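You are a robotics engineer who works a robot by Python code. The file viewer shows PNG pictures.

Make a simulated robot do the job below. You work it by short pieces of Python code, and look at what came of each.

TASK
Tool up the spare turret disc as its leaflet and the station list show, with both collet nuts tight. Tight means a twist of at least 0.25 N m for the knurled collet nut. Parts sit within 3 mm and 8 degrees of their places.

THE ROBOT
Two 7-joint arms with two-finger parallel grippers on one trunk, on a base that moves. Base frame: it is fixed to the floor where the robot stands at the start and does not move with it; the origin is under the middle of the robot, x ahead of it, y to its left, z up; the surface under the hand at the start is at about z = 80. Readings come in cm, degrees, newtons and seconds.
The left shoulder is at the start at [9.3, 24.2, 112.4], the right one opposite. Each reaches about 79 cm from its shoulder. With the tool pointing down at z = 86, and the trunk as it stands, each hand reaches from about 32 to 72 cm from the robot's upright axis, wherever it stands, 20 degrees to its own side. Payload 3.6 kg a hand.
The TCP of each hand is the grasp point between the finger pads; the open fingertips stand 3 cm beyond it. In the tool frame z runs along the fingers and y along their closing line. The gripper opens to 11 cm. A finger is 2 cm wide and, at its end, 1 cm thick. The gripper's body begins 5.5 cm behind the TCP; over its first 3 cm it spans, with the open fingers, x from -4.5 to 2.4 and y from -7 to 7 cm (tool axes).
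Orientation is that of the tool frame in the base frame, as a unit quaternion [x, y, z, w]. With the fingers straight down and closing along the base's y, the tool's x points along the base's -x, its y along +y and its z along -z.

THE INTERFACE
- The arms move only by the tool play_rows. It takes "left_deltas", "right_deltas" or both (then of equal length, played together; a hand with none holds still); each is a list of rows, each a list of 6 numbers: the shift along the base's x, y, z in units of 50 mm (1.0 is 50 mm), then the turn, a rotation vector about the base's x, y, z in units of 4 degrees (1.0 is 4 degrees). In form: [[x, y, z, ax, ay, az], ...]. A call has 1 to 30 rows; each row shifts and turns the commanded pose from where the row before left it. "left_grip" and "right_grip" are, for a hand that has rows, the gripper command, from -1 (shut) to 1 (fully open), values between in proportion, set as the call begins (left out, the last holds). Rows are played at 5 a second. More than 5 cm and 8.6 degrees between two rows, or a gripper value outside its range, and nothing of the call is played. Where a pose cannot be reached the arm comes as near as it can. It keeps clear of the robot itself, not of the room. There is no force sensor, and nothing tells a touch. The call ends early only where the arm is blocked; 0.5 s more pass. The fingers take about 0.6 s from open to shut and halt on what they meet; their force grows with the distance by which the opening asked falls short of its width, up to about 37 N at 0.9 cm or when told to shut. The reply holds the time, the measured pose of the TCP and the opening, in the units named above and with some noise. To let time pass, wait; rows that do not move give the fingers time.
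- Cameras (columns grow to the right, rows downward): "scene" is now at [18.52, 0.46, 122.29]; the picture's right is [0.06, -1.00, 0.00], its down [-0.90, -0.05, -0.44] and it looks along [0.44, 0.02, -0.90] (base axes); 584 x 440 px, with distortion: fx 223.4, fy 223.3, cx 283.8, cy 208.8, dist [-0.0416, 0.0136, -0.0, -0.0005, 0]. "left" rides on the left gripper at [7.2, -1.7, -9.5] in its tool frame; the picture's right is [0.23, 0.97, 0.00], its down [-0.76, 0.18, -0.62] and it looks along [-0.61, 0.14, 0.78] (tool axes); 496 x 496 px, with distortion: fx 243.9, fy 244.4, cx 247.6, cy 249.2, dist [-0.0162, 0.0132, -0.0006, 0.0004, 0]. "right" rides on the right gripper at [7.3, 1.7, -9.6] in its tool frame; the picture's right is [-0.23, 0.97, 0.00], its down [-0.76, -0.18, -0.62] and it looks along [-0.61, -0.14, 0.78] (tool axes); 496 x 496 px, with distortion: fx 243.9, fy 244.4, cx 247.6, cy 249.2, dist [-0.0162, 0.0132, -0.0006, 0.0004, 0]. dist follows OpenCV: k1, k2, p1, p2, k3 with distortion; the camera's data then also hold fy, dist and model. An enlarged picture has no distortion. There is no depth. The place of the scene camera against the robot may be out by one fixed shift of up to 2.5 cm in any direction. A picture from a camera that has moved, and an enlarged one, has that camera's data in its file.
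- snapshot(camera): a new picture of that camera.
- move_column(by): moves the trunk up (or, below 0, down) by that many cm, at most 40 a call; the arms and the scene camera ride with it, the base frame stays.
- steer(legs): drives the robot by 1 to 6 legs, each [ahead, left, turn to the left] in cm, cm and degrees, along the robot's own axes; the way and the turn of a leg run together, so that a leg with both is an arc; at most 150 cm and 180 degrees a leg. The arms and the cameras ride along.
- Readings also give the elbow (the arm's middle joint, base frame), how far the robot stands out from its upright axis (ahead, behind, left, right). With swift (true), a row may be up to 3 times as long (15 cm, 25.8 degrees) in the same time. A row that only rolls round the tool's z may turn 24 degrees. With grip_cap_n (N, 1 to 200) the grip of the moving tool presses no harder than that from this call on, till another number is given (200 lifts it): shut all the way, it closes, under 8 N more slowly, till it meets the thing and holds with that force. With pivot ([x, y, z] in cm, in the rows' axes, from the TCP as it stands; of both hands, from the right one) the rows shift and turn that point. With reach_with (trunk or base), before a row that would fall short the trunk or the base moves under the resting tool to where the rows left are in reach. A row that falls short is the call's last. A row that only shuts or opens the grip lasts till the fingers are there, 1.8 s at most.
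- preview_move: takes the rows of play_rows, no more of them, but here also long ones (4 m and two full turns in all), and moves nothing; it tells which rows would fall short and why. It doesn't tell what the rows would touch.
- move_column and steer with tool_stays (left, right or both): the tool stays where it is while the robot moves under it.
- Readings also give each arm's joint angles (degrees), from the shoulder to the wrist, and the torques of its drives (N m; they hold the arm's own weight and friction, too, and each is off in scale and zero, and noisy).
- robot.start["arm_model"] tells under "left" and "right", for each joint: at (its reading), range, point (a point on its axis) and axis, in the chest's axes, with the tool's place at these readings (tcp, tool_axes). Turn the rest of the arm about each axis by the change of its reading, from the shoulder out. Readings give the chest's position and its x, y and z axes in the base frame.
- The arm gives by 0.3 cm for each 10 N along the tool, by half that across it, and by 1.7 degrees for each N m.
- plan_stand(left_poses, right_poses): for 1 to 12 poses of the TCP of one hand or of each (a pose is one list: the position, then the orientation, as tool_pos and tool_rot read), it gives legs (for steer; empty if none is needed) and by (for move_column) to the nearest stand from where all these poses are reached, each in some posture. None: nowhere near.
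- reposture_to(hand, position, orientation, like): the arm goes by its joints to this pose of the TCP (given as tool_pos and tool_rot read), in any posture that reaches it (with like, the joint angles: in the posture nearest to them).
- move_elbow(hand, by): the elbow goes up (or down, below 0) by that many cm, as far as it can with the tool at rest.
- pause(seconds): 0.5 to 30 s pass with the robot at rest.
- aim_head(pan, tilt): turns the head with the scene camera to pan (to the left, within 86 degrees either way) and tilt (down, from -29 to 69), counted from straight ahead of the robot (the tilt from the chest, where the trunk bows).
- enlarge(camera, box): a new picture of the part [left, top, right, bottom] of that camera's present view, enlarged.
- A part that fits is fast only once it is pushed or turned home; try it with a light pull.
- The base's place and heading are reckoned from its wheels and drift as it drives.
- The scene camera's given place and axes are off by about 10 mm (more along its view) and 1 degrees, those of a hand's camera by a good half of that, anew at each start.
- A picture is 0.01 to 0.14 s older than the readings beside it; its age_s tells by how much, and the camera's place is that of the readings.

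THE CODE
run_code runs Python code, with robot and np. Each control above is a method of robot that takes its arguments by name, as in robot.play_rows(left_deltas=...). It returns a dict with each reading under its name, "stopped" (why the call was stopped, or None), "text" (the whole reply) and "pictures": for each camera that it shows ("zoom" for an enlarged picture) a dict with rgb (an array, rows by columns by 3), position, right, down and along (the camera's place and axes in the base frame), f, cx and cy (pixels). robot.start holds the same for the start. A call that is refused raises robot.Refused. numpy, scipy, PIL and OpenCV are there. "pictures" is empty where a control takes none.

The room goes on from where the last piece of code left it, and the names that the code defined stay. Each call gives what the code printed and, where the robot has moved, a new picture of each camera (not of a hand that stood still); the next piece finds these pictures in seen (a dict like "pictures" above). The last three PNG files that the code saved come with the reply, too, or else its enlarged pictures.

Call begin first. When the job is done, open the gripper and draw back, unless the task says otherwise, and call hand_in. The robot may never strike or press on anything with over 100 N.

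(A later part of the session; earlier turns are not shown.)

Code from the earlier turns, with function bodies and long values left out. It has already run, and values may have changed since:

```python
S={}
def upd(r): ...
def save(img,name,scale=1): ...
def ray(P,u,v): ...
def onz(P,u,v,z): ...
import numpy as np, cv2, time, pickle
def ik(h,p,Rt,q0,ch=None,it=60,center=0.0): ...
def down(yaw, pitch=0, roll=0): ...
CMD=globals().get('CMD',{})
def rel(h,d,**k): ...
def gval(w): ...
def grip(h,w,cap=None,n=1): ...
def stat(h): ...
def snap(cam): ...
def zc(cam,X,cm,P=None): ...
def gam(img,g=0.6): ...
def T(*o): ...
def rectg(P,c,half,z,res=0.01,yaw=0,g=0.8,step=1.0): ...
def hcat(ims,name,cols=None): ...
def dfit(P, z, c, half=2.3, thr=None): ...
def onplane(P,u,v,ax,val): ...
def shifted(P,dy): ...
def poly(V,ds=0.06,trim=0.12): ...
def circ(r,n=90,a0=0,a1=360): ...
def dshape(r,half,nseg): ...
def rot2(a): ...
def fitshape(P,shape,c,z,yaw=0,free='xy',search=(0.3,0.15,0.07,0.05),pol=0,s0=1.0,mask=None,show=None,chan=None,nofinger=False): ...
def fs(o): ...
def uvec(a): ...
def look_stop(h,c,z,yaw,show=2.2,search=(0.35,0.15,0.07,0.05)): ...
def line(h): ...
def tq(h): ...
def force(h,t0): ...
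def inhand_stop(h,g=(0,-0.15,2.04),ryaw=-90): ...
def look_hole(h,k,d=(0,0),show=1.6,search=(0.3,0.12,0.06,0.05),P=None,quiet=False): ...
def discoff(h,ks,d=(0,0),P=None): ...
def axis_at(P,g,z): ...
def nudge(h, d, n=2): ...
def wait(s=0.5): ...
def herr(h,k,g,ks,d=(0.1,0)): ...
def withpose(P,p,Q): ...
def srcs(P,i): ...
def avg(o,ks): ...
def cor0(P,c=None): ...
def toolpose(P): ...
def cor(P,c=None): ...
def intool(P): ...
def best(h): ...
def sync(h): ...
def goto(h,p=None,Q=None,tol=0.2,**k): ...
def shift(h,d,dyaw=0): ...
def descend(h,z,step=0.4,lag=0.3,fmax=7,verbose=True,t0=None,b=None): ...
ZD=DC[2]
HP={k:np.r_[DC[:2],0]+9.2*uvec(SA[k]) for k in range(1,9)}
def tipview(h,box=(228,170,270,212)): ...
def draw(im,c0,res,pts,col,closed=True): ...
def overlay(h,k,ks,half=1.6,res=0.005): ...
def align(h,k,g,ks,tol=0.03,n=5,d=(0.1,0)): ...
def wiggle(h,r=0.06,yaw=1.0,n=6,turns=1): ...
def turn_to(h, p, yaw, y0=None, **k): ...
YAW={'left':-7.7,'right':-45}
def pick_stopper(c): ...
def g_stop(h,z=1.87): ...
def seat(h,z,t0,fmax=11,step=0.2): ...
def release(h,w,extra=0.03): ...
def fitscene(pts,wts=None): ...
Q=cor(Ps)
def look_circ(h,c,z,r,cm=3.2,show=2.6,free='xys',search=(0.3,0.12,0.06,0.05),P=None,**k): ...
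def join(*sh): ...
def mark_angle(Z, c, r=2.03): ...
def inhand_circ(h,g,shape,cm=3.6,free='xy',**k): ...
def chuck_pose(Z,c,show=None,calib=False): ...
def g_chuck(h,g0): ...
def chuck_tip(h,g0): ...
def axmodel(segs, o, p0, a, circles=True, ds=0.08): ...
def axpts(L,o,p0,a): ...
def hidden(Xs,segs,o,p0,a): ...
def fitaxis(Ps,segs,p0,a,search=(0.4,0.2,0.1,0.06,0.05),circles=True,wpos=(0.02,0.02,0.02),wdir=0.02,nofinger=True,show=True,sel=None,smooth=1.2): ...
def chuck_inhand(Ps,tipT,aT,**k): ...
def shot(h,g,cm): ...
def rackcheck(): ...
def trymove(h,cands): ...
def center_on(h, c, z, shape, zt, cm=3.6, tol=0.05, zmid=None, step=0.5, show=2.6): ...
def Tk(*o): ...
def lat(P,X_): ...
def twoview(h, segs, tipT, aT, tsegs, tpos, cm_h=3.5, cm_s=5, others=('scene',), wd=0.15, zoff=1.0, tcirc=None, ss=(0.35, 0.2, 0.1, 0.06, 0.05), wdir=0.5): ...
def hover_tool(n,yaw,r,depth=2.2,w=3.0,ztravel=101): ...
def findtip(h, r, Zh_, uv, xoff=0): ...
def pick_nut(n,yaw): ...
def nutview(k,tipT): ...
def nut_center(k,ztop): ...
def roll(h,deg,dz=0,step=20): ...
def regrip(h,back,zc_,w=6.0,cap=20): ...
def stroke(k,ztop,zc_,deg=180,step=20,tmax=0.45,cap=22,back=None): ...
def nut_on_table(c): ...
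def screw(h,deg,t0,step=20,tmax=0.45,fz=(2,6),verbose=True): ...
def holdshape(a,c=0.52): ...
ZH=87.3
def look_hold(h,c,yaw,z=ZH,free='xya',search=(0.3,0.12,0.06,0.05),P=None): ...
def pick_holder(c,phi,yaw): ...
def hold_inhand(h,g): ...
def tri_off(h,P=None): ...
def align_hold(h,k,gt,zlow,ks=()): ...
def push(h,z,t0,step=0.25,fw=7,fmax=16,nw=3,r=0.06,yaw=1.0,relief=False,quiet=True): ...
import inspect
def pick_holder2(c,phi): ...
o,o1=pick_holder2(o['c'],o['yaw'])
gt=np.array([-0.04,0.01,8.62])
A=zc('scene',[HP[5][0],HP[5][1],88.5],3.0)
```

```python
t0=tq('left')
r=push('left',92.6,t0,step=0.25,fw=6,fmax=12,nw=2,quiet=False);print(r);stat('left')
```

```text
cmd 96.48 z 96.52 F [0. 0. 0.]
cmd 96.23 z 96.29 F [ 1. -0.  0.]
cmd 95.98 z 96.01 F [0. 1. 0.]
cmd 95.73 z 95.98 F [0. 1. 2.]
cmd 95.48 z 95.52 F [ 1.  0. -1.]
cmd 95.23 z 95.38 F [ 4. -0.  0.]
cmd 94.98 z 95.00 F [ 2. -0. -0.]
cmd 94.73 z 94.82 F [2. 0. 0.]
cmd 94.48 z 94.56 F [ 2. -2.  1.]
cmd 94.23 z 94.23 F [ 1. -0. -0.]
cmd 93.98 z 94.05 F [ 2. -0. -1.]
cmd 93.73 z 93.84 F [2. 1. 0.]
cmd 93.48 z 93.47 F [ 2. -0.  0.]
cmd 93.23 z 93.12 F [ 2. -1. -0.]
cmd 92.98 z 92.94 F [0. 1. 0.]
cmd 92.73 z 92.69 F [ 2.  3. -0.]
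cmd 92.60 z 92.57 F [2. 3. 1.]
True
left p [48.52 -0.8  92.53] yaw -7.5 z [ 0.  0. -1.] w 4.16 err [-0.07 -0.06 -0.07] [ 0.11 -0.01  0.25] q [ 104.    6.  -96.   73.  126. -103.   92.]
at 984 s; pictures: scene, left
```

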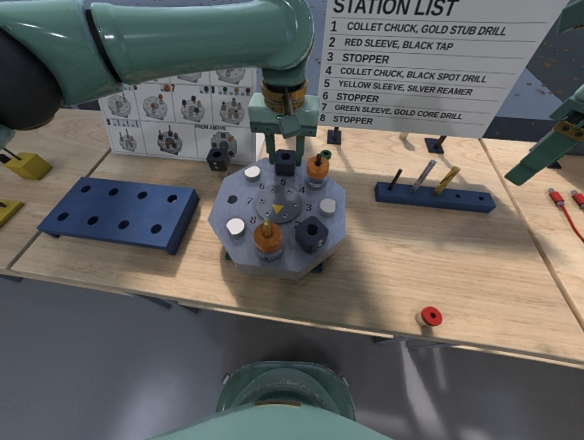

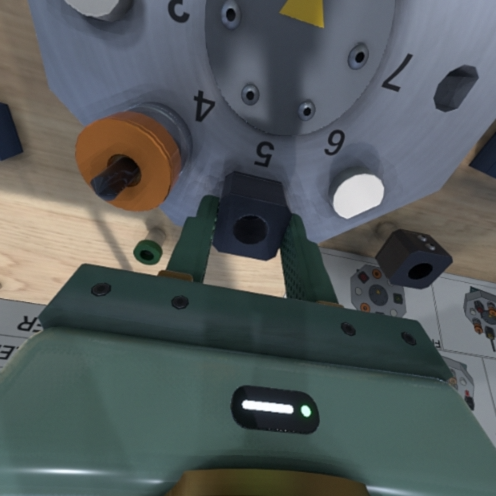

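```python
r=push('left',91.5,t0,step=0.2,fw=9,fmax=12,nw=1,quiet=False);print(r);stat('left')
print(release('left',5.3))
o=look_hold('left',np.r_[HP[5][:2],90.85],-7.7,90.85,'xyas')
rel('left',[0,0,4],v=1.0)
o=look_hold('left',o['c3'],o['yaw'],90.85,'xya');print(HP[5])
rel('left',[0,0,7],v=2.0);stat('left')
```

```text
cmd 92.60 z 92.57 F [2. 3. 1.]
cmd 92.40 z 92.35 F [ 3.  0. -1.]
cmd 92.20 z 92.28 F [4. 1. 3.]
cmd 92.00 z 92.30 F [ 0. -1. 11.]  wiggled: z 92.32 F [3. 2. 6.]
cmd 91.80 z 92.34 F [ 2.  2. 11.]  wiggled: z 92.29 F [ 2.  2. 13.]
False
left p [48.68 -0.79 92.29] yaw -7.9 z [-0.  0. -1.] w 4.16 err [ 0.09 -0.05  0.49] [ 0.12  0.11 -0.21] q [ 104.    6.  -96.   73.  126. -103.   91.]
5.27
c [48.71 -0.81 90.85] yaw -7.8 s 1.007 inl 0.80 c3 [48.65 -0.82 90.93] tool [-0.06  0.04  1.46] rel 0.0 e [0.13 0.03] bot -0.041
c [48.7  -0.8  90.85] yaw -7.8 s 1.000 inl 0.93 c3 [48.7  -0.8  90.85] tool [-0.28  0.11  5.45] rel -0.0 e [0.29 0.07] bot 0.008
[48.59 -0.75  0.  ]
left p [ 48.53  -0.95 103.4 ] yaw -7.8 z [ 0.  0. -1.] w 5.27 err [-0.06 -0.21  0.08] [ 0.23 -0.02 -0.1 ] q [ 116.    5.  -94.   69.  142. -114.   94.]
at 994 s; pictures: scene, left, 2312_zoom.png, 2316_zoom.png
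```

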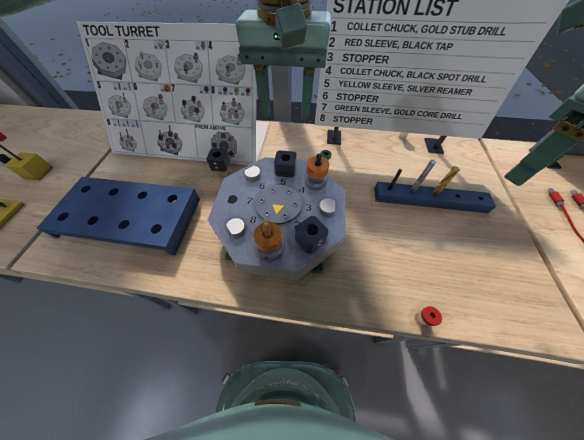

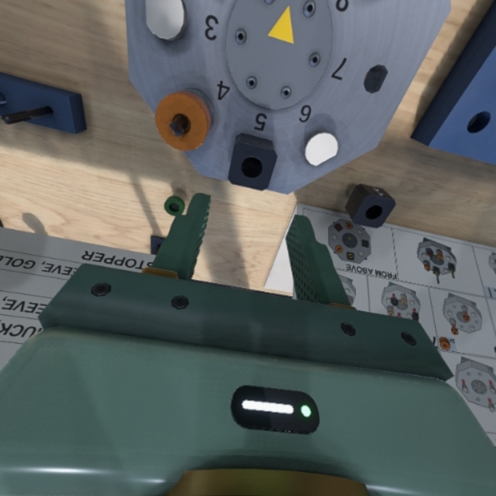

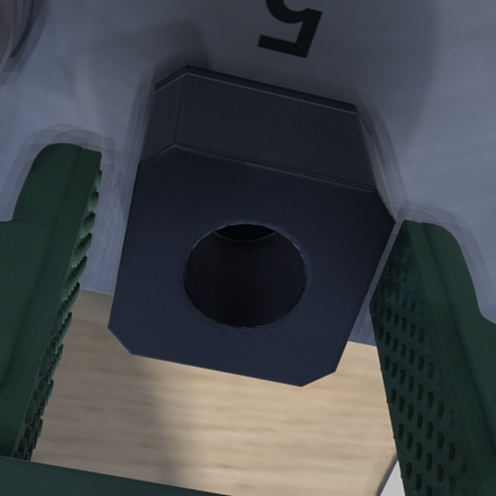

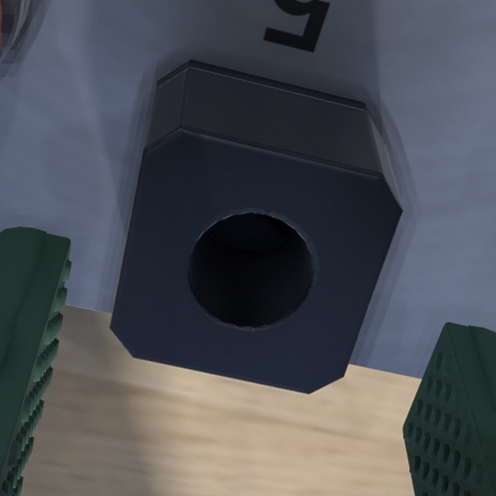

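```python
YAW['left']=-7.7
turn_to('left',[53.0,14.5,101],-15,grip=gval(6.3),v=2);goto('left',[54.0,15.3,95],v=1.5)
o=look_hold('left',np.array([54.0,15.3,ZH]),-15,search=(0.6,0.3,0.12,0.06,0.05));stat('left')
```

```text
c [53.87 15.16 87.3 ] yaw -6.2 s 1.000 inl 0.81 c3 [53.87 15.16 87.3 ] tool [-0.05 -0.11  7.67] rel 8.6 e [ 0.02 -0.12] bot -0.01
left p [53.97 15.34 94.98] yaw -14.7 z [-0. -0. -1.] w 6.25 err [-0.03  0.04 -0.02] [-0.1   0.13  0.3 ] q [ 104.   26.  -90.   75.  128. -111.   70.]
at 998 s; pictures: scene, left, 2325_zoom.png
```

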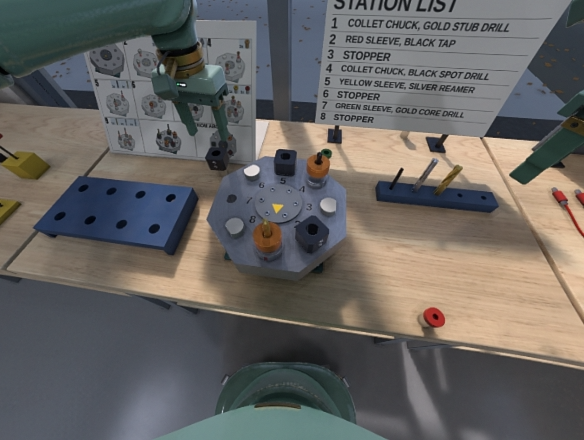

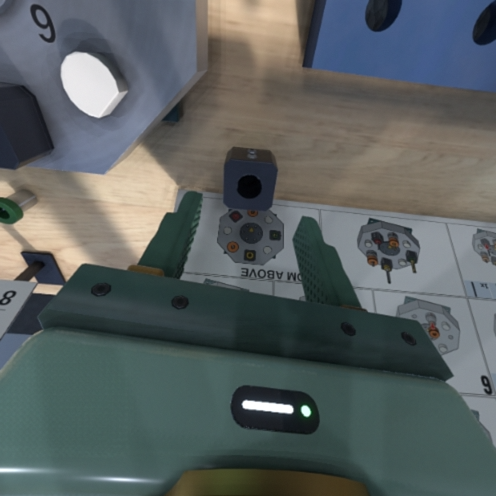

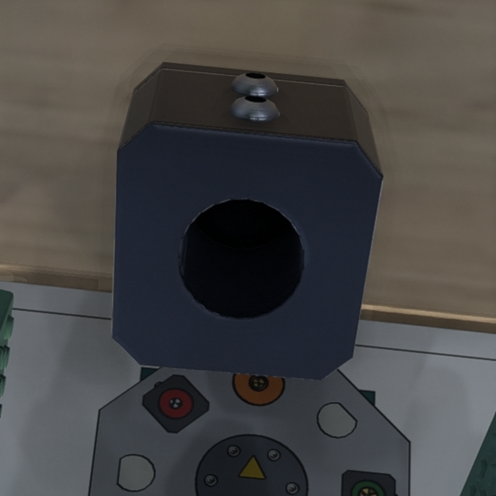

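```python
shift('left',[-0.05,-0.12,0],8.5)
o,o1=pick_holder2(o['c'],o['yaw'])
stat('left');Z=shot('left',[0,0,1.3],3.9)
```

```text
c [53.85 15.17 87.3 ] yaw -6.3 s 1.000 inl 0.87 c3 [53.85 15.17 87.3 ] tool [-0.12 -0.    7.73] rel 0.3 e [ 0.12 -0.02] bot -0.016
c [53.92 15.13 87.3 ] yaw -6.3 s 1.000 inl 0.84 c3 [53.92 15.13 87.3 ] tool [-0.11  0.14  5.1 ] rel 0.3 e [0.13 0.13] bot -0.017
cmd 88.60 z 88.49 lag -0.12 F [-0.  1.  1.]
free
c [53.84 15.2  87.3 ] yaw -6.8 s 1.000 inl 0.67 c3 [53.84 15.2  87.3 ] tool [ 0.19 -0.1   1.19] rel -0.9 e [-0.21 -0.08] bot -0.061
c [53.89 15.17 87.3 ] yaw -7.0 s 1.000 inl 0.65 c3 [53.89 15.17 87.3 ] tool [-0.03  0.03  1.18] rel -0.2 e [0.03 0.03] bot -0.071
width 4.18
c [53.92 15.14 87.3 ] yaw -6.1 s 0.991 inl 0.71 c3 [53.99 15.14 87.2 ] tool [-0.13  0.01  1.33] rel 0.7 e [ 0.06 -0.01] bot -0.024
left p [53.94 15.18 90.12] yaw -6.8 z [-0.  0. -1.] w 4.18 err [-0.07 -0.04  0.02] [0.12 0.11 0.07] q [ 100.   26.  -92.   75.  122. -105.   76.]
at 1005 s; pictures: scene, left, 2341_zoom.png, 2344_zoom.png, 2348_zoom.png
```

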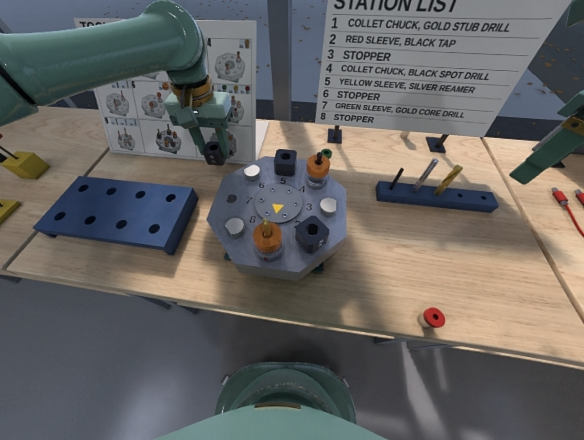

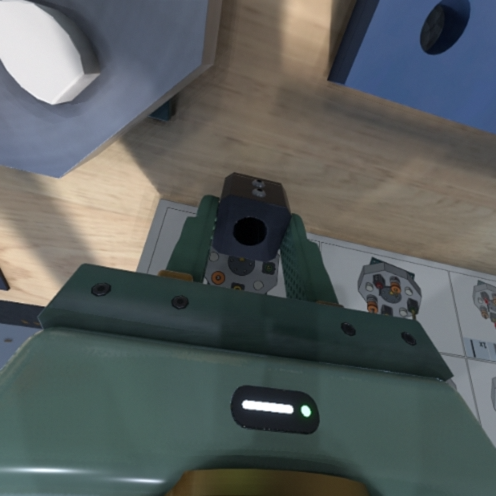

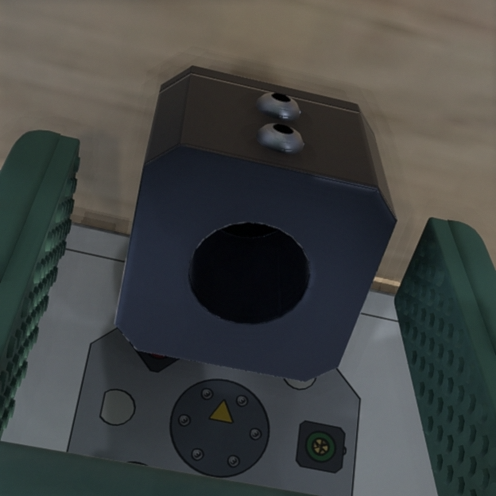

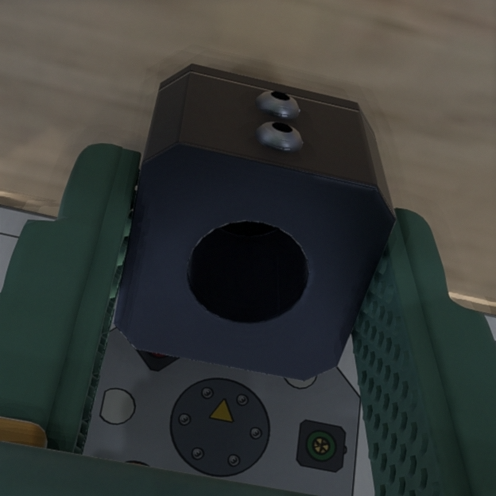

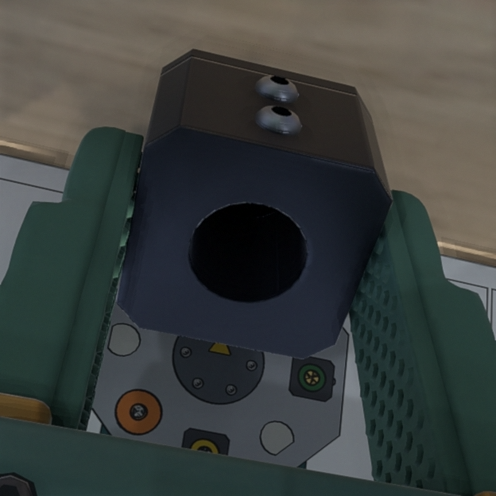

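```python
gt=np.array([-0.04,0.0,8.52])
YAW['left']=-6.8
goto('left',[53.5,15.2,101.5],v=2.0)
turn_to('left',[HP[7][0],HP[7][1],101.5],-97.7,v=2.0)
goto('left',[HP[7][0],HP[7][1],100.3],v=1.0);stat('left')
P=snap('left');oh=look_hole('left',7,(0,0),P=P);print(HP[7][:2]+oh['d']-axis_at(P,gt,ZD)[:2])
```

```text
left p [ 40.71   9.57 100.43] yaw -97.7 z [-0.   -0.01 -1.  ] w 4.18 err [ 0.   -0.03  0.13] [-0.32  0.02 -0.  ] q [ 102.   28.  -76.  107.  140. -129.   27.]
 hole 7 d [-0.11 -0.11] inl 0.97
[-0.02 -0.02]
at 1012 s; pictures: scene, left, 2359_zoom.png
```

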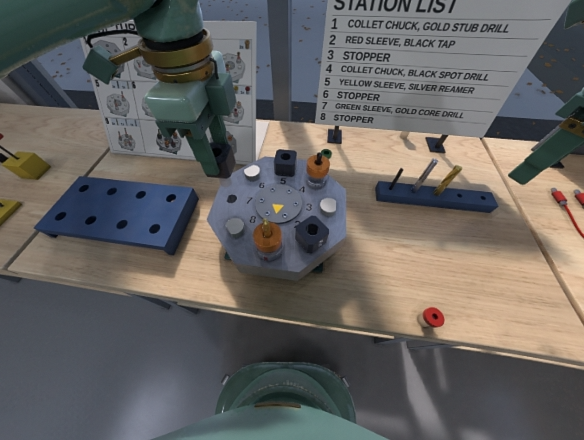

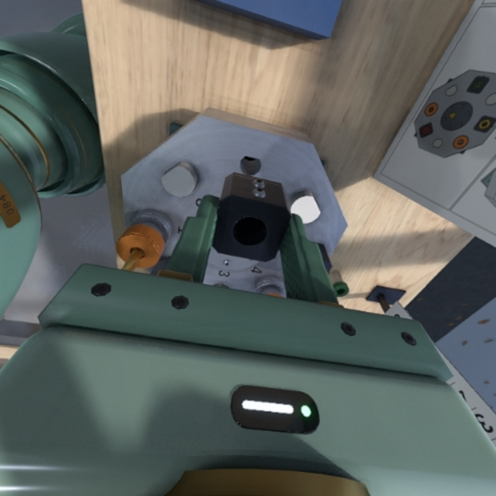

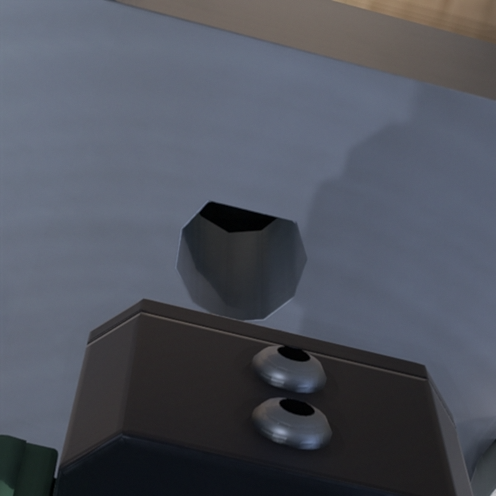

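```python
def stop_off(h,ks,P=None):
    P=P or snap(h);r=[]
    for k in ks:
        Z=zc(h,np.r_[HP[k][:2],88.8],2.4,P);o=fitshape(Z,circ(1.5),np.r_[HP[k][:2],88.8],88.8,0,'xy',nofinger=True);r.append((o['c'][:2]-HP[k][:2],o['inl']))
    return r
rel('left',[-0.02,-0.02,ZD+0.45+gt[2]-CMD['left'][0][2]],v=1.0);stat('left')
P=snap('left');print(HP[7][:2]+oh['d']-axis_at(P,gt,ZD)[:2])
A=zc('scene',[HP[7][0],HP[7][1],88.0],2.6)
save(gam(A['rgb']),'a.png')
```

```text
left p [40.65  9.64 96.38] yaw -97.7 z [-0.   -0.01 -1.  ] w 4.18 err [-0.04  0.06  0.  ] [-0.32  0.02 -0.  ] q [  94.   28.  -75.  108.  133. -129.   27.]
[-0.03  0.03]
at 1014 s; pictures: scene, left, a.png
```

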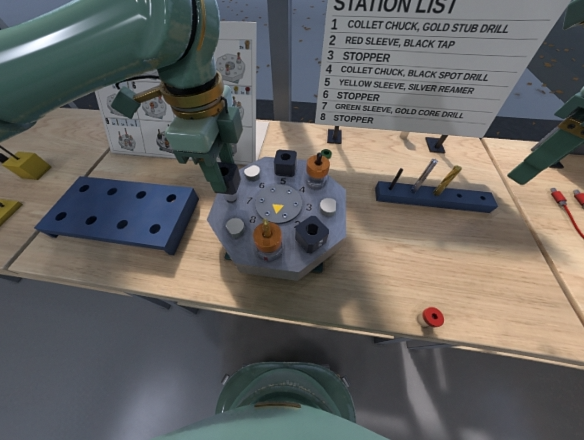

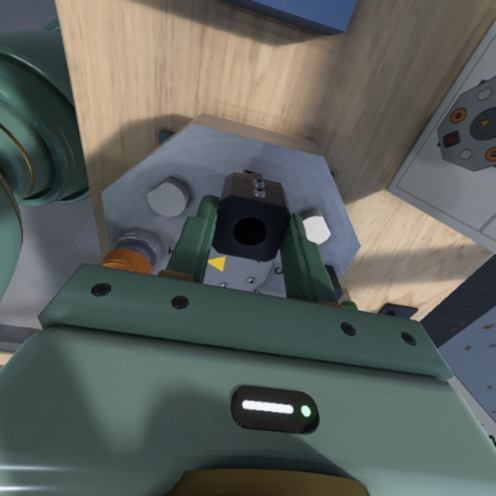

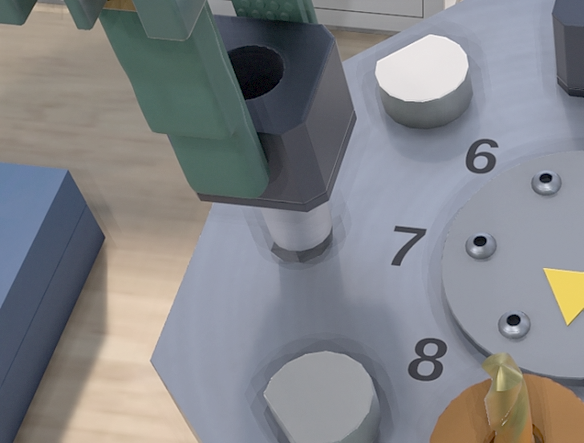

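```python
t0=tq('left')
r=push('left',92.5,t0,step=0.25,fw=6,fmax=12,nw=2,quiet=False);print(r);stat('left')
```

```text
cmd 96.38 z 96.42 F [0. 0. 0.]
cmd 96.13 z 96.23 F [ 1. -1.  0.]
cmd 95.88 z 95.99 F [-1.  1.  3.]
cmd 95.63 z 95.61 F [-0.  0.  1.]
cmd 95.38 z 95.38 F [ 1. -0. -0.]
cmd 95.13 z 95.15 F [-1.  1. -0.]
cmd 94.88 z 94.91 F [-1. -1.  0.]
cmd 94.63 z 94.72 F [-1. -0.  0.]
cmd 94.38 z 94.48 F [-1.  2.  0.]
cmd 94.13 z 94.24 F [1. 2. 0.]
cmd 93.88 z 94.03 F [-1.  3.  1.]
cmd 93.63 z 93.82 F [ 1.  0. -0.]
cmd 93.38 z 93.42 F [ 0.  0. -1.]
cmd 93.13 z 93.31 F [-0.  2.  1.]
cmd 92.88 z 92.95 F [-1.  4.  1.]
cmd 92.63 z 92.72 F [-1.  3.  2.]
cmd 92.50 z 92.66 F [-1.  3.  2.]
True
left p [40.67  9.49 92.69] yaw -97.7 z [-0.  0. -1.] w 4.18 err [-0.02 -0.09  0.19] [ 0.1   0.24 -0.  ] q [  89.   28.  -75.  108.  126. -127.   24.]
at 1022 s; pictures: scene, left
```

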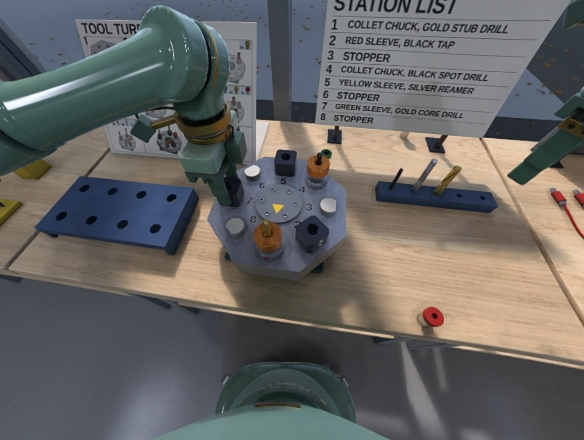

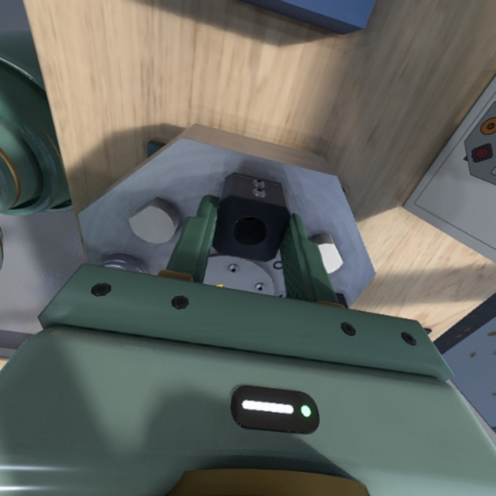

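```python
r=push('left',91.4,t0,step=0.2,fw=9,fmax=12,nw=1,quiet=False);print(r);stat('left')
print(release('left',5.3))
o=look_hold('left',np.r_[HP[7][:2],90.85],-97.7,90.85,'xyas')
rel('left',[0,0,4],v=1.0)
o=look_hold('left',o['c3'],o['yaw'],90.85,'xya');print(HP[7])
rel('left',[0,0,8],v=2.0)
turn_to('left',[38,30,105],-60,v=2.5);stat('left')
```

```text
cmd 92.50 z 92.66 F [-1.  3.  2.]
cmd 92.30 z 92.29 F [1. 3. 1.]
cmd 92.10 z 92.27 F [-2.  4. 10.]  wiggled: z 92.27 F [-1.  3.  5.]
cmd 91.90 z 92.25 F [ 3.  3. 11.]  wiggled: z 92.20 F [-2.  5. 11.]
cmd 91.75 z 92.26 F [ 1.  2. 10.]
cmd 91.60 z 92.26 F [ 3.  4. 15.]
False
left p [40.59  9.75 92.2 ] yaw -98.0 z [-0. -0. -1.] w 4.18 err [-0.1   0.17  0.6 ] [-0.08  0.09 -0.33] q [  87.   28.  -74.  108.  125. -128.   24.]
5.24
c [40.55  9.53 90.85] yaw -97.7 s 1.001 inl 0.95 c3 [40.55  9.53 90.86] tool [-0.08 -0.02  1.35] rel 0.1 e [-0.02 -0.08] bot -0.027
c [40.55  9.49 90.85] yaw -97.6 s 1.000 inl 0.90 c3 [40.55  9.49 90.85] tool [-0.03 -0.12  5.39] rel 0.2 e [-0.12 -0.01] bot -0.116
[40.71  9.6   0.  ]
left p [ 37.95  29.79 104.82] yaw -59.8 z [-0. -0. -1.] w 5.24 err [-0.05 -0.21 -0.18] [-0.04  0.16  0.16] q [ 113.   63.  -82.  116.  151. -132.   43.]
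at 1036 s; pictures: scene, left, 2394_zoom.png, 2398_zoom.png
```

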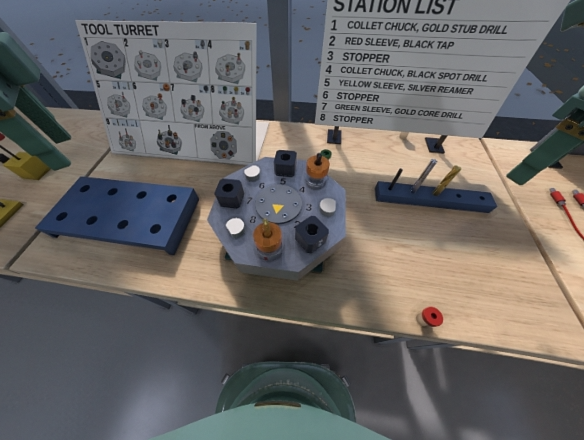

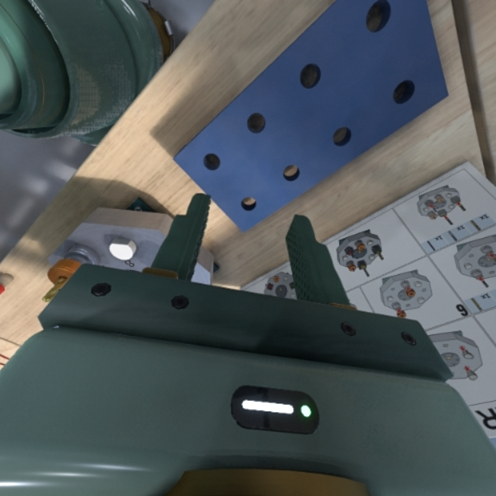

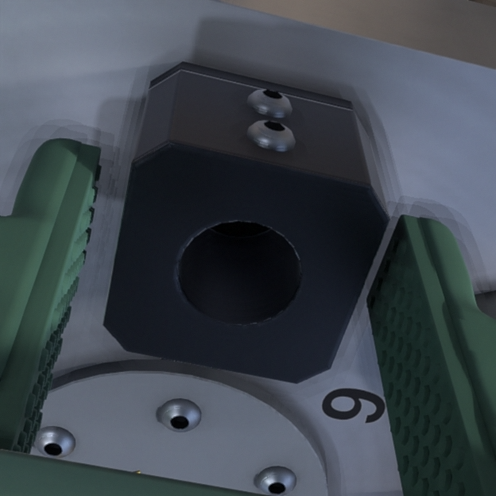

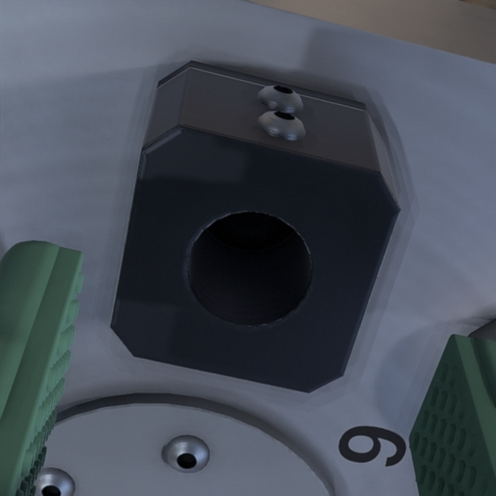

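```python
def Zs(box): return robot.enlarge(camera='scene',box=box)['pictures']['zoom']
a=Zs([170,80,270,160]);b=Zs([100,110,190,165]);c=Zs([380,100,470,168])
A=zc('scene',[20.69,-24.22,82],3);B=zc('scene',[57.9,-11.05,82],3.5)
hcat([gam(a['rgb']),gam(b['rgb'])],'a.png',2);hcat([c['rgb'],A['rgb'],B['rgb']],'b.png',3)
```

```text
at 1036 s; pictures: a.png, b.png
```

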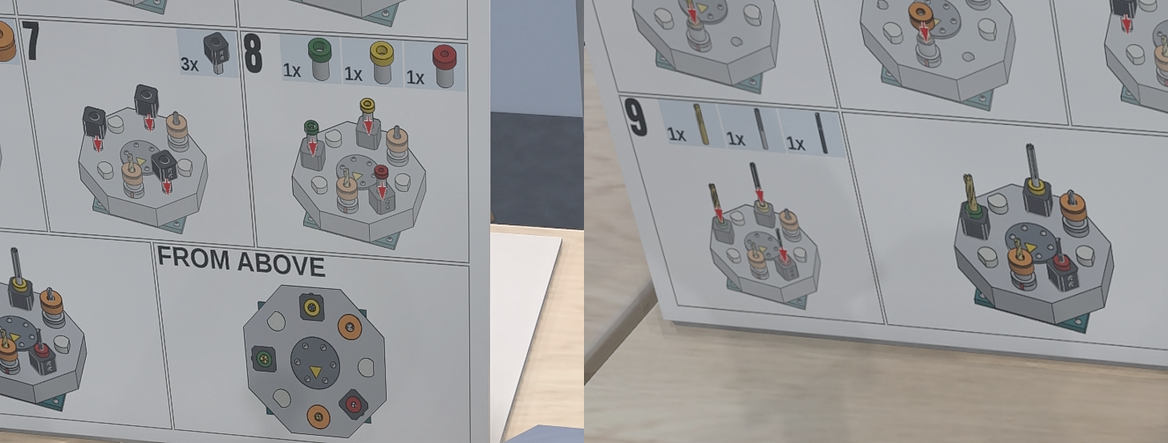

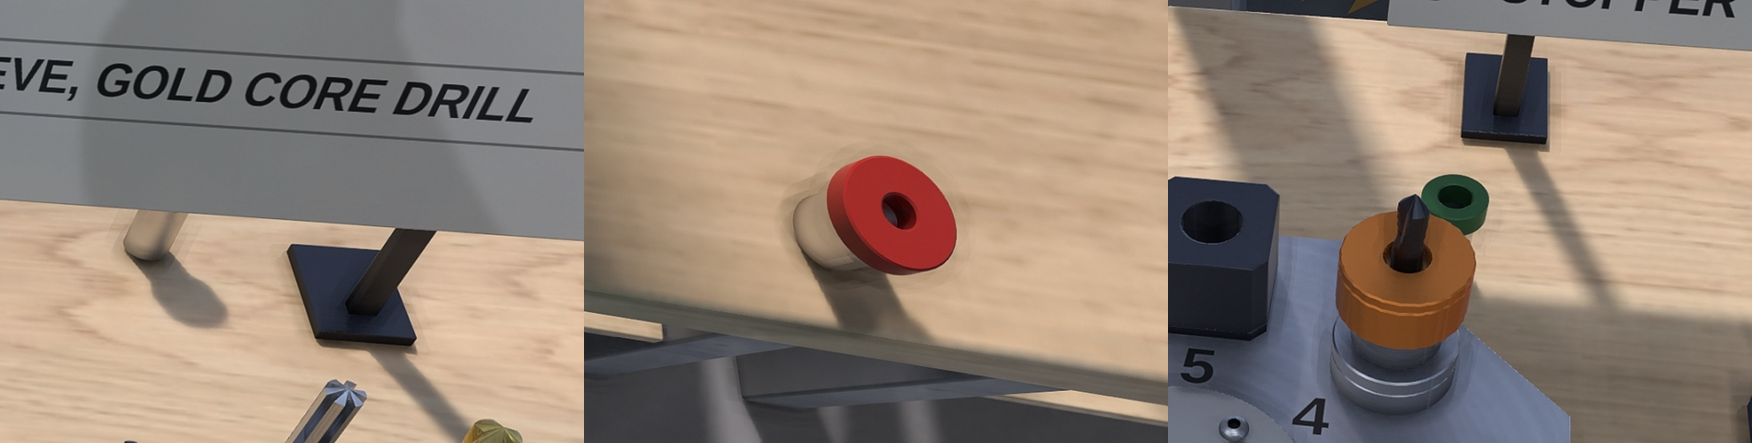

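```python
h='right'
turn_to(h,[20.69,-24.22,98],-150,grip=gval(4.6),v=2.5);goto(h,[20.69,-24.22,91],v=1.5);stat(h)
o=look_circ(h,np.array([20.69,-24.22,84.1]),84.1,1.37,cm=3.0,free='xys',show=2.2);Z1=o['Z']
```

```text
Traceback (most recent call last):
  File "code135", line 2, in <module>
    turn_to(h,[20.69,-24.22,98],-150,grip=gval(4.6),v=2.5);goto(h,[20.69,-24.22,91],v=1.5);stat(h)
    ~~~~~~~^^^^^^^^^^^^^^^^^^^^^^^^^^^^^^^^^^^^^^^^^^^^^^^
  File "code44", line 9, in turn_to
    (goto if i==n else move)(h,pp,down(yy),w=8,**k)
    ~~~~~~~~~~~~~~~~~~~~~~~~^^^^^^^^^^^^^^^^^^^^^^^
RuntimeError: PREVIEW: right hand would fall short: row 7, 8, 9, 10 (row 7: joint 4 at its end (1 is at the shoulder); short by 2.4 cm and 0.0 degrees; the last pose is in reach with the trunk moved by 15.0 cm; with reach_with the robot looks for a place from which the rows are in reach)
at 1036 s; pictures: scene
```

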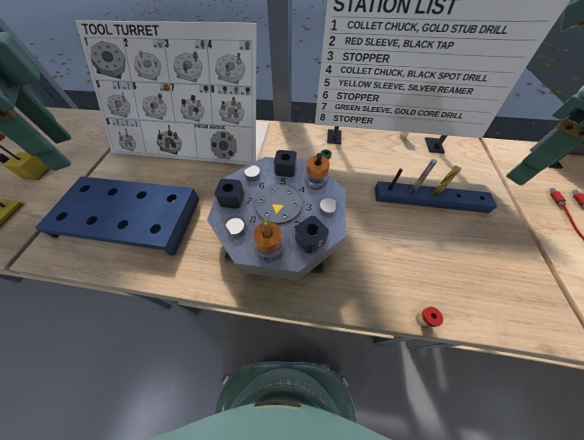

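```python
def prev(h,p,yaw,frm=None):
    p0,Q0=frm or CMD[h];Q1=down(yaw) if np.isscalar(yaw) else yaw
    d=(np.array(p,float)-p0)/5;rv=np.degrees((Q1*Q0.inv()).as_rotvec())/4
    n=10;rows=[[float(x) for x in np.r_[d,rv]/n]]*n
    r=robot.preview_move(**{h+'_deltas':rows});return r['text']
print(type(CMD['left'][1]))
for y in (-60,-106,-150):
    print(y,prev('left',[20.69,-24.22,86.2],y))
for y in (-106,-150,-200):
    print(y,prev('right',[20.69,-24.22,86.2],y))
Q=down(-150);print(Q)
print(ik('right',np.array([20.69,-24.22,86.2]),Q.as_matrix() if hasattr(Q,'as_matrix') else Q,np.array(S['right_joint angles'])))
```

```text
<class 'numpy.ndarray'>
Traceback (most recent call last):
  File "code137", line 8, in <module>
    print(y,prev('left',[20.69,-24.22,86.2],y))
            ~~~~^^^^^^^^^^^^^^^^^^^^^^^^^^^^^^
  File "code137", line 3, in prev
    d=(np.array(p,float)-p0)/5;rv=np.degrees((Q1*Q0.inv()).as_rotvec())/4
                                                 ^^^^^^
AttributeError: 'numpy.ndarray' object has no attribute 'inv'
at 1036 s; pictures: none, as the robot has not moved
```

```python
from scipy.spatial.transform import Rotation as Rot
print(CMD['left'][1].shape, down(0))
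def prev(h,p,yaw,n=10):
    p0,Q0=CMD[h];Q1=down(yaw) if np.isscalar(yaw) else yaw
    d=(np.array(p,float)-p0)/5;rv=np.degrees(Rot.from_matrix(Q1@Q0.T).as_rotvec())/4
    rows=[[float(x) for x in np.r_[d,rv]/n]]*n
    r=robot.preview_move(**{h+'_deltas':rows});return r['text']
for y in (-60,-106,-150):
    print(y,prev('left',[20.69,-24.22,86.2],y))
for y in (-106,-150,-200):
    print(y,prev('right',[20.69,-24.22,86.2],y))
print(ik('right',np.array([20.69,-24.22,86.2]),down(-150),np.array(S['right_joint angles'])))
```

```text
(3, 3) [[-1.  0.  0.]
 [ 0.  1.  0.]
 [ 0.  0. -1.]]
-60 left hand would fall short: row 9, 10 (row 9: joint 2 at its end (1 is at the shoulder); short by 0.4 cm and 0.0 degrees; no clear posture reaches the last pose from here; it does with the base -7.1 cm ahead and -7.1 to the left; it does with the tool turned by [-15.0, 26.0, 0.0] degrees about the base axes; with reach_with the robot looks for a place from which the rows are in reach)
-106 left hand would fall short: row 9, 10 (row 9: joint 2 at its end (1 is at the shoulder); short by 0.4 cm and 0.0 degrees; no clear posture reaches the last pose from here; it does with the base -7.1 cm ahead and -7.1 to the left; it does with the tool turned by [-26.0, -15.0, 0.0] degrees about the base axes; with reach_with the robot looks for a place from which the rows are in reach)
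-150 left hand would fall short: row 9, 10 (row 9: joint 2 at its end (1 is at the shoulder); short by 0.4 cm and 1.0 degrees; no clear posture reaches the last pose from here; it does with the base -7.1 cm ahead and -7.1 to the left; it does with the tool turned by [-26.0, -15.0, 0.0] degrees about the base axes; with reach_with the robot looks for a place from which the rows are in reach)
-106 right hand would fall short: row 7, 8, 9, 10 (row 7: joint 4 at its end (1 is at the shoulder); short by 2.6 cm and 4.0 degrees; the last pose is in reach with the trunk moved by 10.0 cm; with reach_with the robot looks for a place from which the rows are in reach)
-150 right hand would fall short: row 7, 8, 9, 10 (row 7: joint 4 at its end (1 is at the shoulder); short by 2.6 cm and 0.0 degrees; the last pose is in reach with the trunk moved by 10.0 cm; with reach_with the robot looks for a place from which the rows are in reach)
-200 right hand would fall short: row 7, 8, 9, 10 (row 7: joint 4 at its end (1 is at the shoulder); short by 2.6 cm and 5.0 degrees; the last pose is in reach with the trunk moved by 10.0 cm; with reach_with the robot looks for a place from which the rows are in reach)
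(array([  93.35,   72.08, -105.15,  144.  , -143.12,   99.95,   24.52]), np.float64(7.8051074109064205))
at 1036 s; pictures: scene
```

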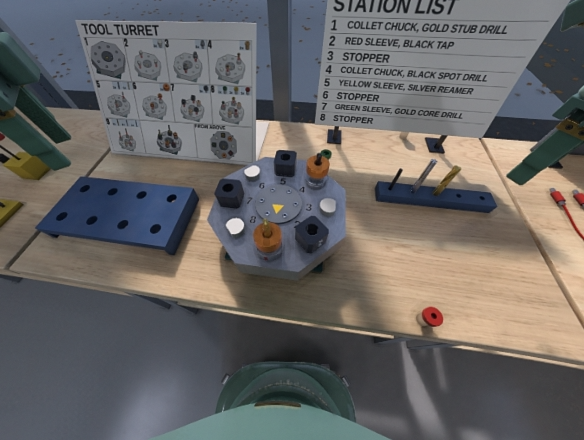

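```python
r=upd(robot.move_column(by=16));print(r['stopped']);sync('left');sync('right');stat('left');stat('right');print(S['chest position'],S['chest axes'],S['trunk travel left (down, up)'])
for z in (86.2,91,98):print(z,prev('right',[20.69,-24.22,z],-150))
```

```text
None
left p [ 38.14  29.78 120.75] yaw -59.9 z [ 0.  0. -1.] w 5.24 err [-0.08 -0.02 -0.12] [ 0.01  0.01 -0.01] q [ 111.   57.  -92.  104.  146. -124.   32.]
right p [ 36.15 -33.89 118.92] yaw -150.0 z [ 0. -0. -1.] w 6.04 err [-0.02 -0.05 -0.05] [-0.02  0.02 -0.03] q [ 104.   66.  -84.  109. -127.  128.  -32.]
[-3.17, 0.1, 128.86] [[0.9973, -0.0005, -0.0732], [0.0005, 1.0, 0.0], [0.0732, 0.0, 0.9973]] [-40.1, 36.2]
86.2 every row is in reach
91 every row is in reach
98 every row is in reach
at 1038 s; pictures: scene, right, left
```

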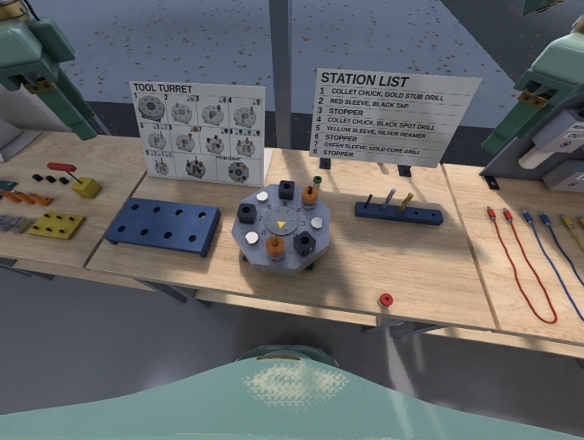

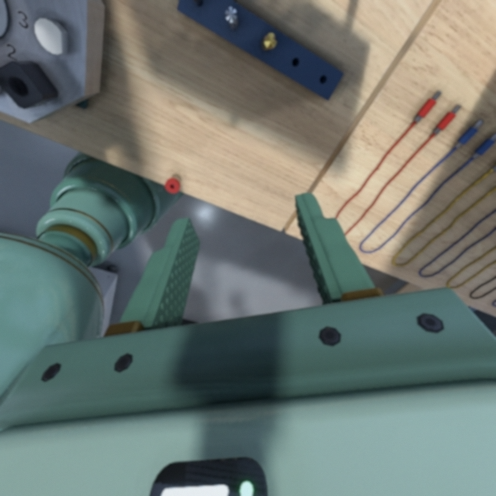

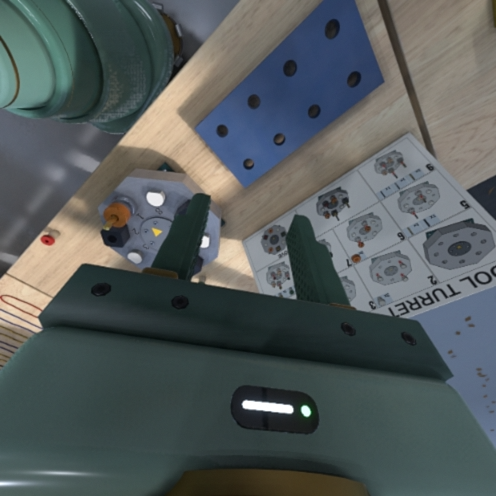

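```python
SGH={'bl':Zs([295,140,335,170]),'br':Zs([420,152,460,182]),'tl':Zs([298,55,338,85]),'tr':Zs([462,63,502,93])}
hcat([SGH[k]['rgb'] for k in SGH],'a.png',2)
h='right'
turn_to(h,[20.69,-24.22,98],-150,grip=gval(4.6),v=2.5);goto(h,[20.69,-24.22,91],v=1.5);stat(h)
o=look_circ(h,np.array([20.69,-24.22,84.1]),84.1,1.37,cm=3.0,free='xys',show=2.2);Z1=o['Z']
```

```text
right p [ 20.64 -24.06  90.93] yaw -150.0 z [-0. -0. -1.] w 4.64 err [-0.05  0.16 -0.07] [-0.03  0.11  0.02] q [  61.   62.  -97.  134. -155.   91.   21.]
c [ 20.65 -23.98  84.1 ] yaw 0.0 s 1.098 inl 0.67 c3 [ 21.3  -23.79  85.56] tool [ 0.17 -0.1   6.95] tool3 [0.82 0.07 5.49]
at 1044 s; pictures: scene, right, a.png
```

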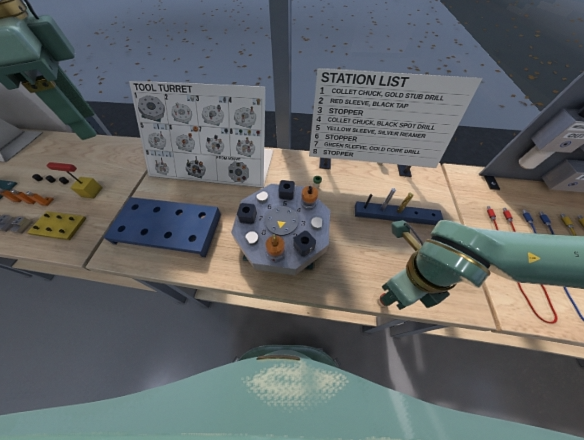

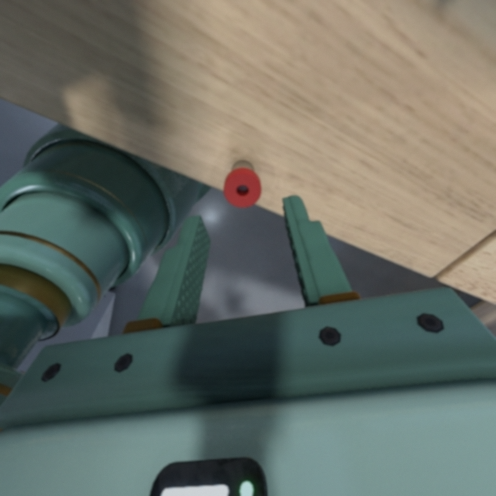

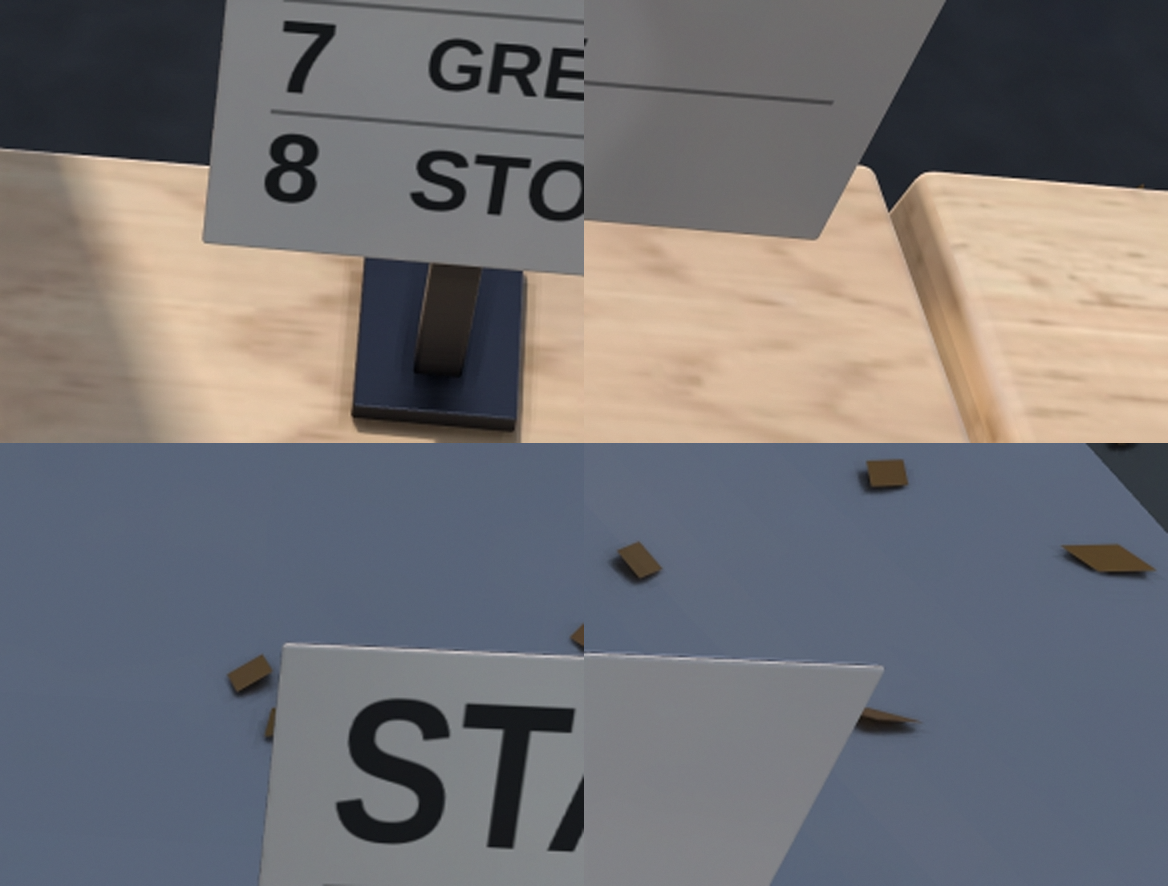

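```python
SGHuv={'bl':(203,242),'br':(234,240),'tl':(284,201),'tr':(300,223)}
o1=look_circ(h,np.array([20.65,-23.98,84.1]),84.1,1.5,cm=2.6,free='xys',show=2.2,chan=(1,-.5,-.5),pol=-1);Z1=o1['Z']
shift(h,np.r_[o1['e'],-2.4])
o2=look_circ(h,o1['c'],84.1,1.5,cm=2.6,free='xys',show=2.2,chan=(1,-.5,-.5),pol=-1);Z2=o2['Z']
A=zc('scene',[20.65,-24,82.5],3)
hcat([Z1['rgb'],Z2['rgb'],A['rgb']],'a.png',3)
```

```text
c [ 20.66 -23.98  84.1 ] yaw 0.0 s 1.004 inl 0.42 c3 [ 20.68 -23.97  84.16] tool [ 0.17 -0.09  6.95] tool3 [ 0.2  -0.09  6.89]
c [ 20.72 -24.02  84.1 ] yaw 0.0 s 1.029 inl 0.38 c3 [ 20.92 -23.96  84.49] tool [0.05 0.04 4.56] tool3 [0.26 0.09 4.18]
at 1045 s; pictures: scene, right, a.png
```

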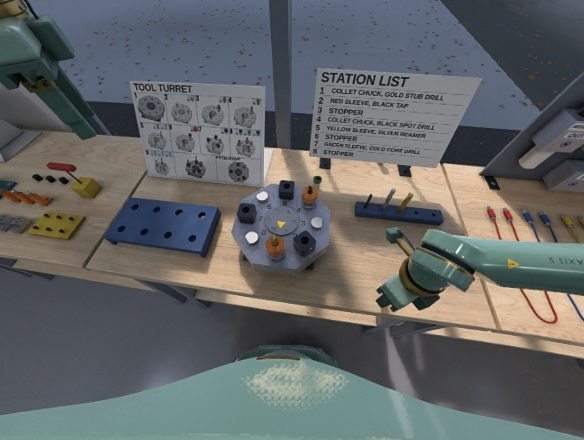

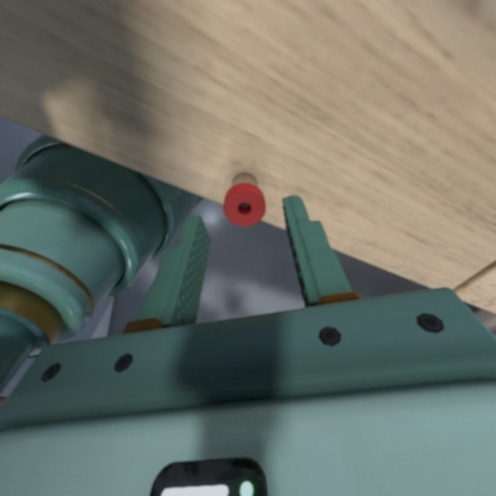

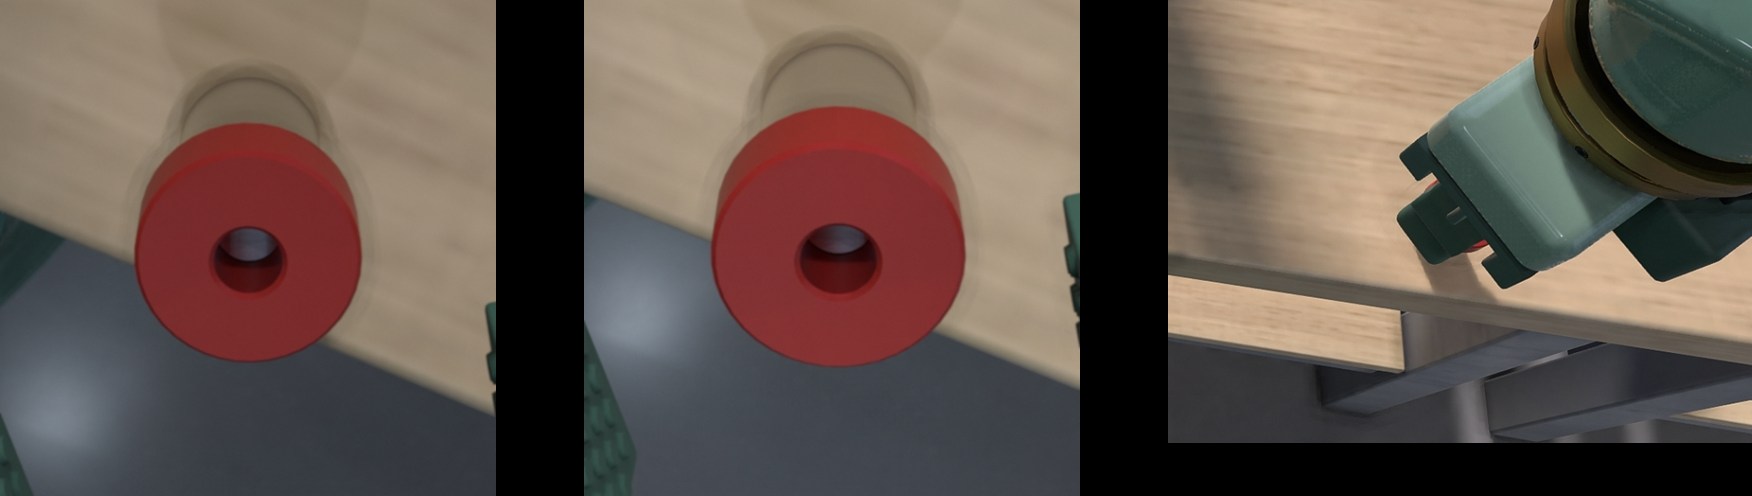

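```python
def dims(Z,z,L,R_,B,Tn,Hb,Sb,SL,SR):
    N=cor(Z)
    p=[onz(N,*q,z) for q in (L,R_,B,Tn)];c=(p[2]+p[3])/2;r=np.linalg.norm(p[2]-p[3])/2
    print('c',c,(p[0]+p[1])/2,'r',r,np.linalg.norm(p[0]-p[1])/2)
    o,d=ray(N,*Hb);n=(o-c)[:2];n/=np.linalg.norm(n);t=(r-(o-c)[:2]@n)/(d[:2]@n);print('head bottom z',(o+t*d)[2])
    q=[onz(N,*x,80.0) for x in (Sb,SL,SR)];print('shank near r',np.linalg.norm((q[0]-c)[:2]),'w',np.linalg.norm(q[1]-q[2]),(q[1]+q[2])/2)
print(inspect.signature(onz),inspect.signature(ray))
for z in (83.9,84.1,84.3):
    print(z)
    dims(Z1,z,(136,258),(361,258),(248,362),(248,153),(248,123),(248,77),(183,135),(317,135))
    dims(Z2,z,(128,256),(382,256),(255,367),(255,146),(255,106),(255,43),(178,108),(333,108))
```

```text
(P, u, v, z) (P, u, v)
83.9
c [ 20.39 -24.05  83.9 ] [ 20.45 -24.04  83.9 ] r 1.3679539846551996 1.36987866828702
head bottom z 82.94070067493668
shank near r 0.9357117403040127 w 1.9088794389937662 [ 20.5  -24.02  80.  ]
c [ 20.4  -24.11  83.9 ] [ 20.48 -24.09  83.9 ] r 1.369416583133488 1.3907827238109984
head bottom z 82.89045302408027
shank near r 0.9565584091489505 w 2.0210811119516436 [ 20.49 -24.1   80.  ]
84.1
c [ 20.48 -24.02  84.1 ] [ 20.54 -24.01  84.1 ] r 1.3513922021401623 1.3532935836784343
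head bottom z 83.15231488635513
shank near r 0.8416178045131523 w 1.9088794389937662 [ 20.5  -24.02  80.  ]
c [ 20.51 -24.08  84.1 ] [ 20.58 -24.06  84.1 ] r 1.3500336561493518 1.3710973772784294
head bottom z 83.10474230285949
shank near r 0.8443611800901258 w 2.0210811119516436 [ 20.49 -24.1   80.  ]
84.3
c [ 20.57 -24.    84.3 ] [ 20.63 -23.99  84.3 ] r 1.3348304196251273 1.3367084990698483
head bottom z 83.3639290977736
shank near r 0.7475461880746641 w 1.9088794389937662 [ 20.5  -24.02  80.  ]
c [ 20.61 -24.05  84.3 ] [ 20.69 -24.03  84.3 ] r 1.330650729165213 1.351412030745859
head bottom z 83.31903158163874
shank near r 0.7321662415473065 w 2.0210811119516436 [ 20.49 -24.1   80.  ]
at 1045 s; pictures: none, as the robot has not moved
```

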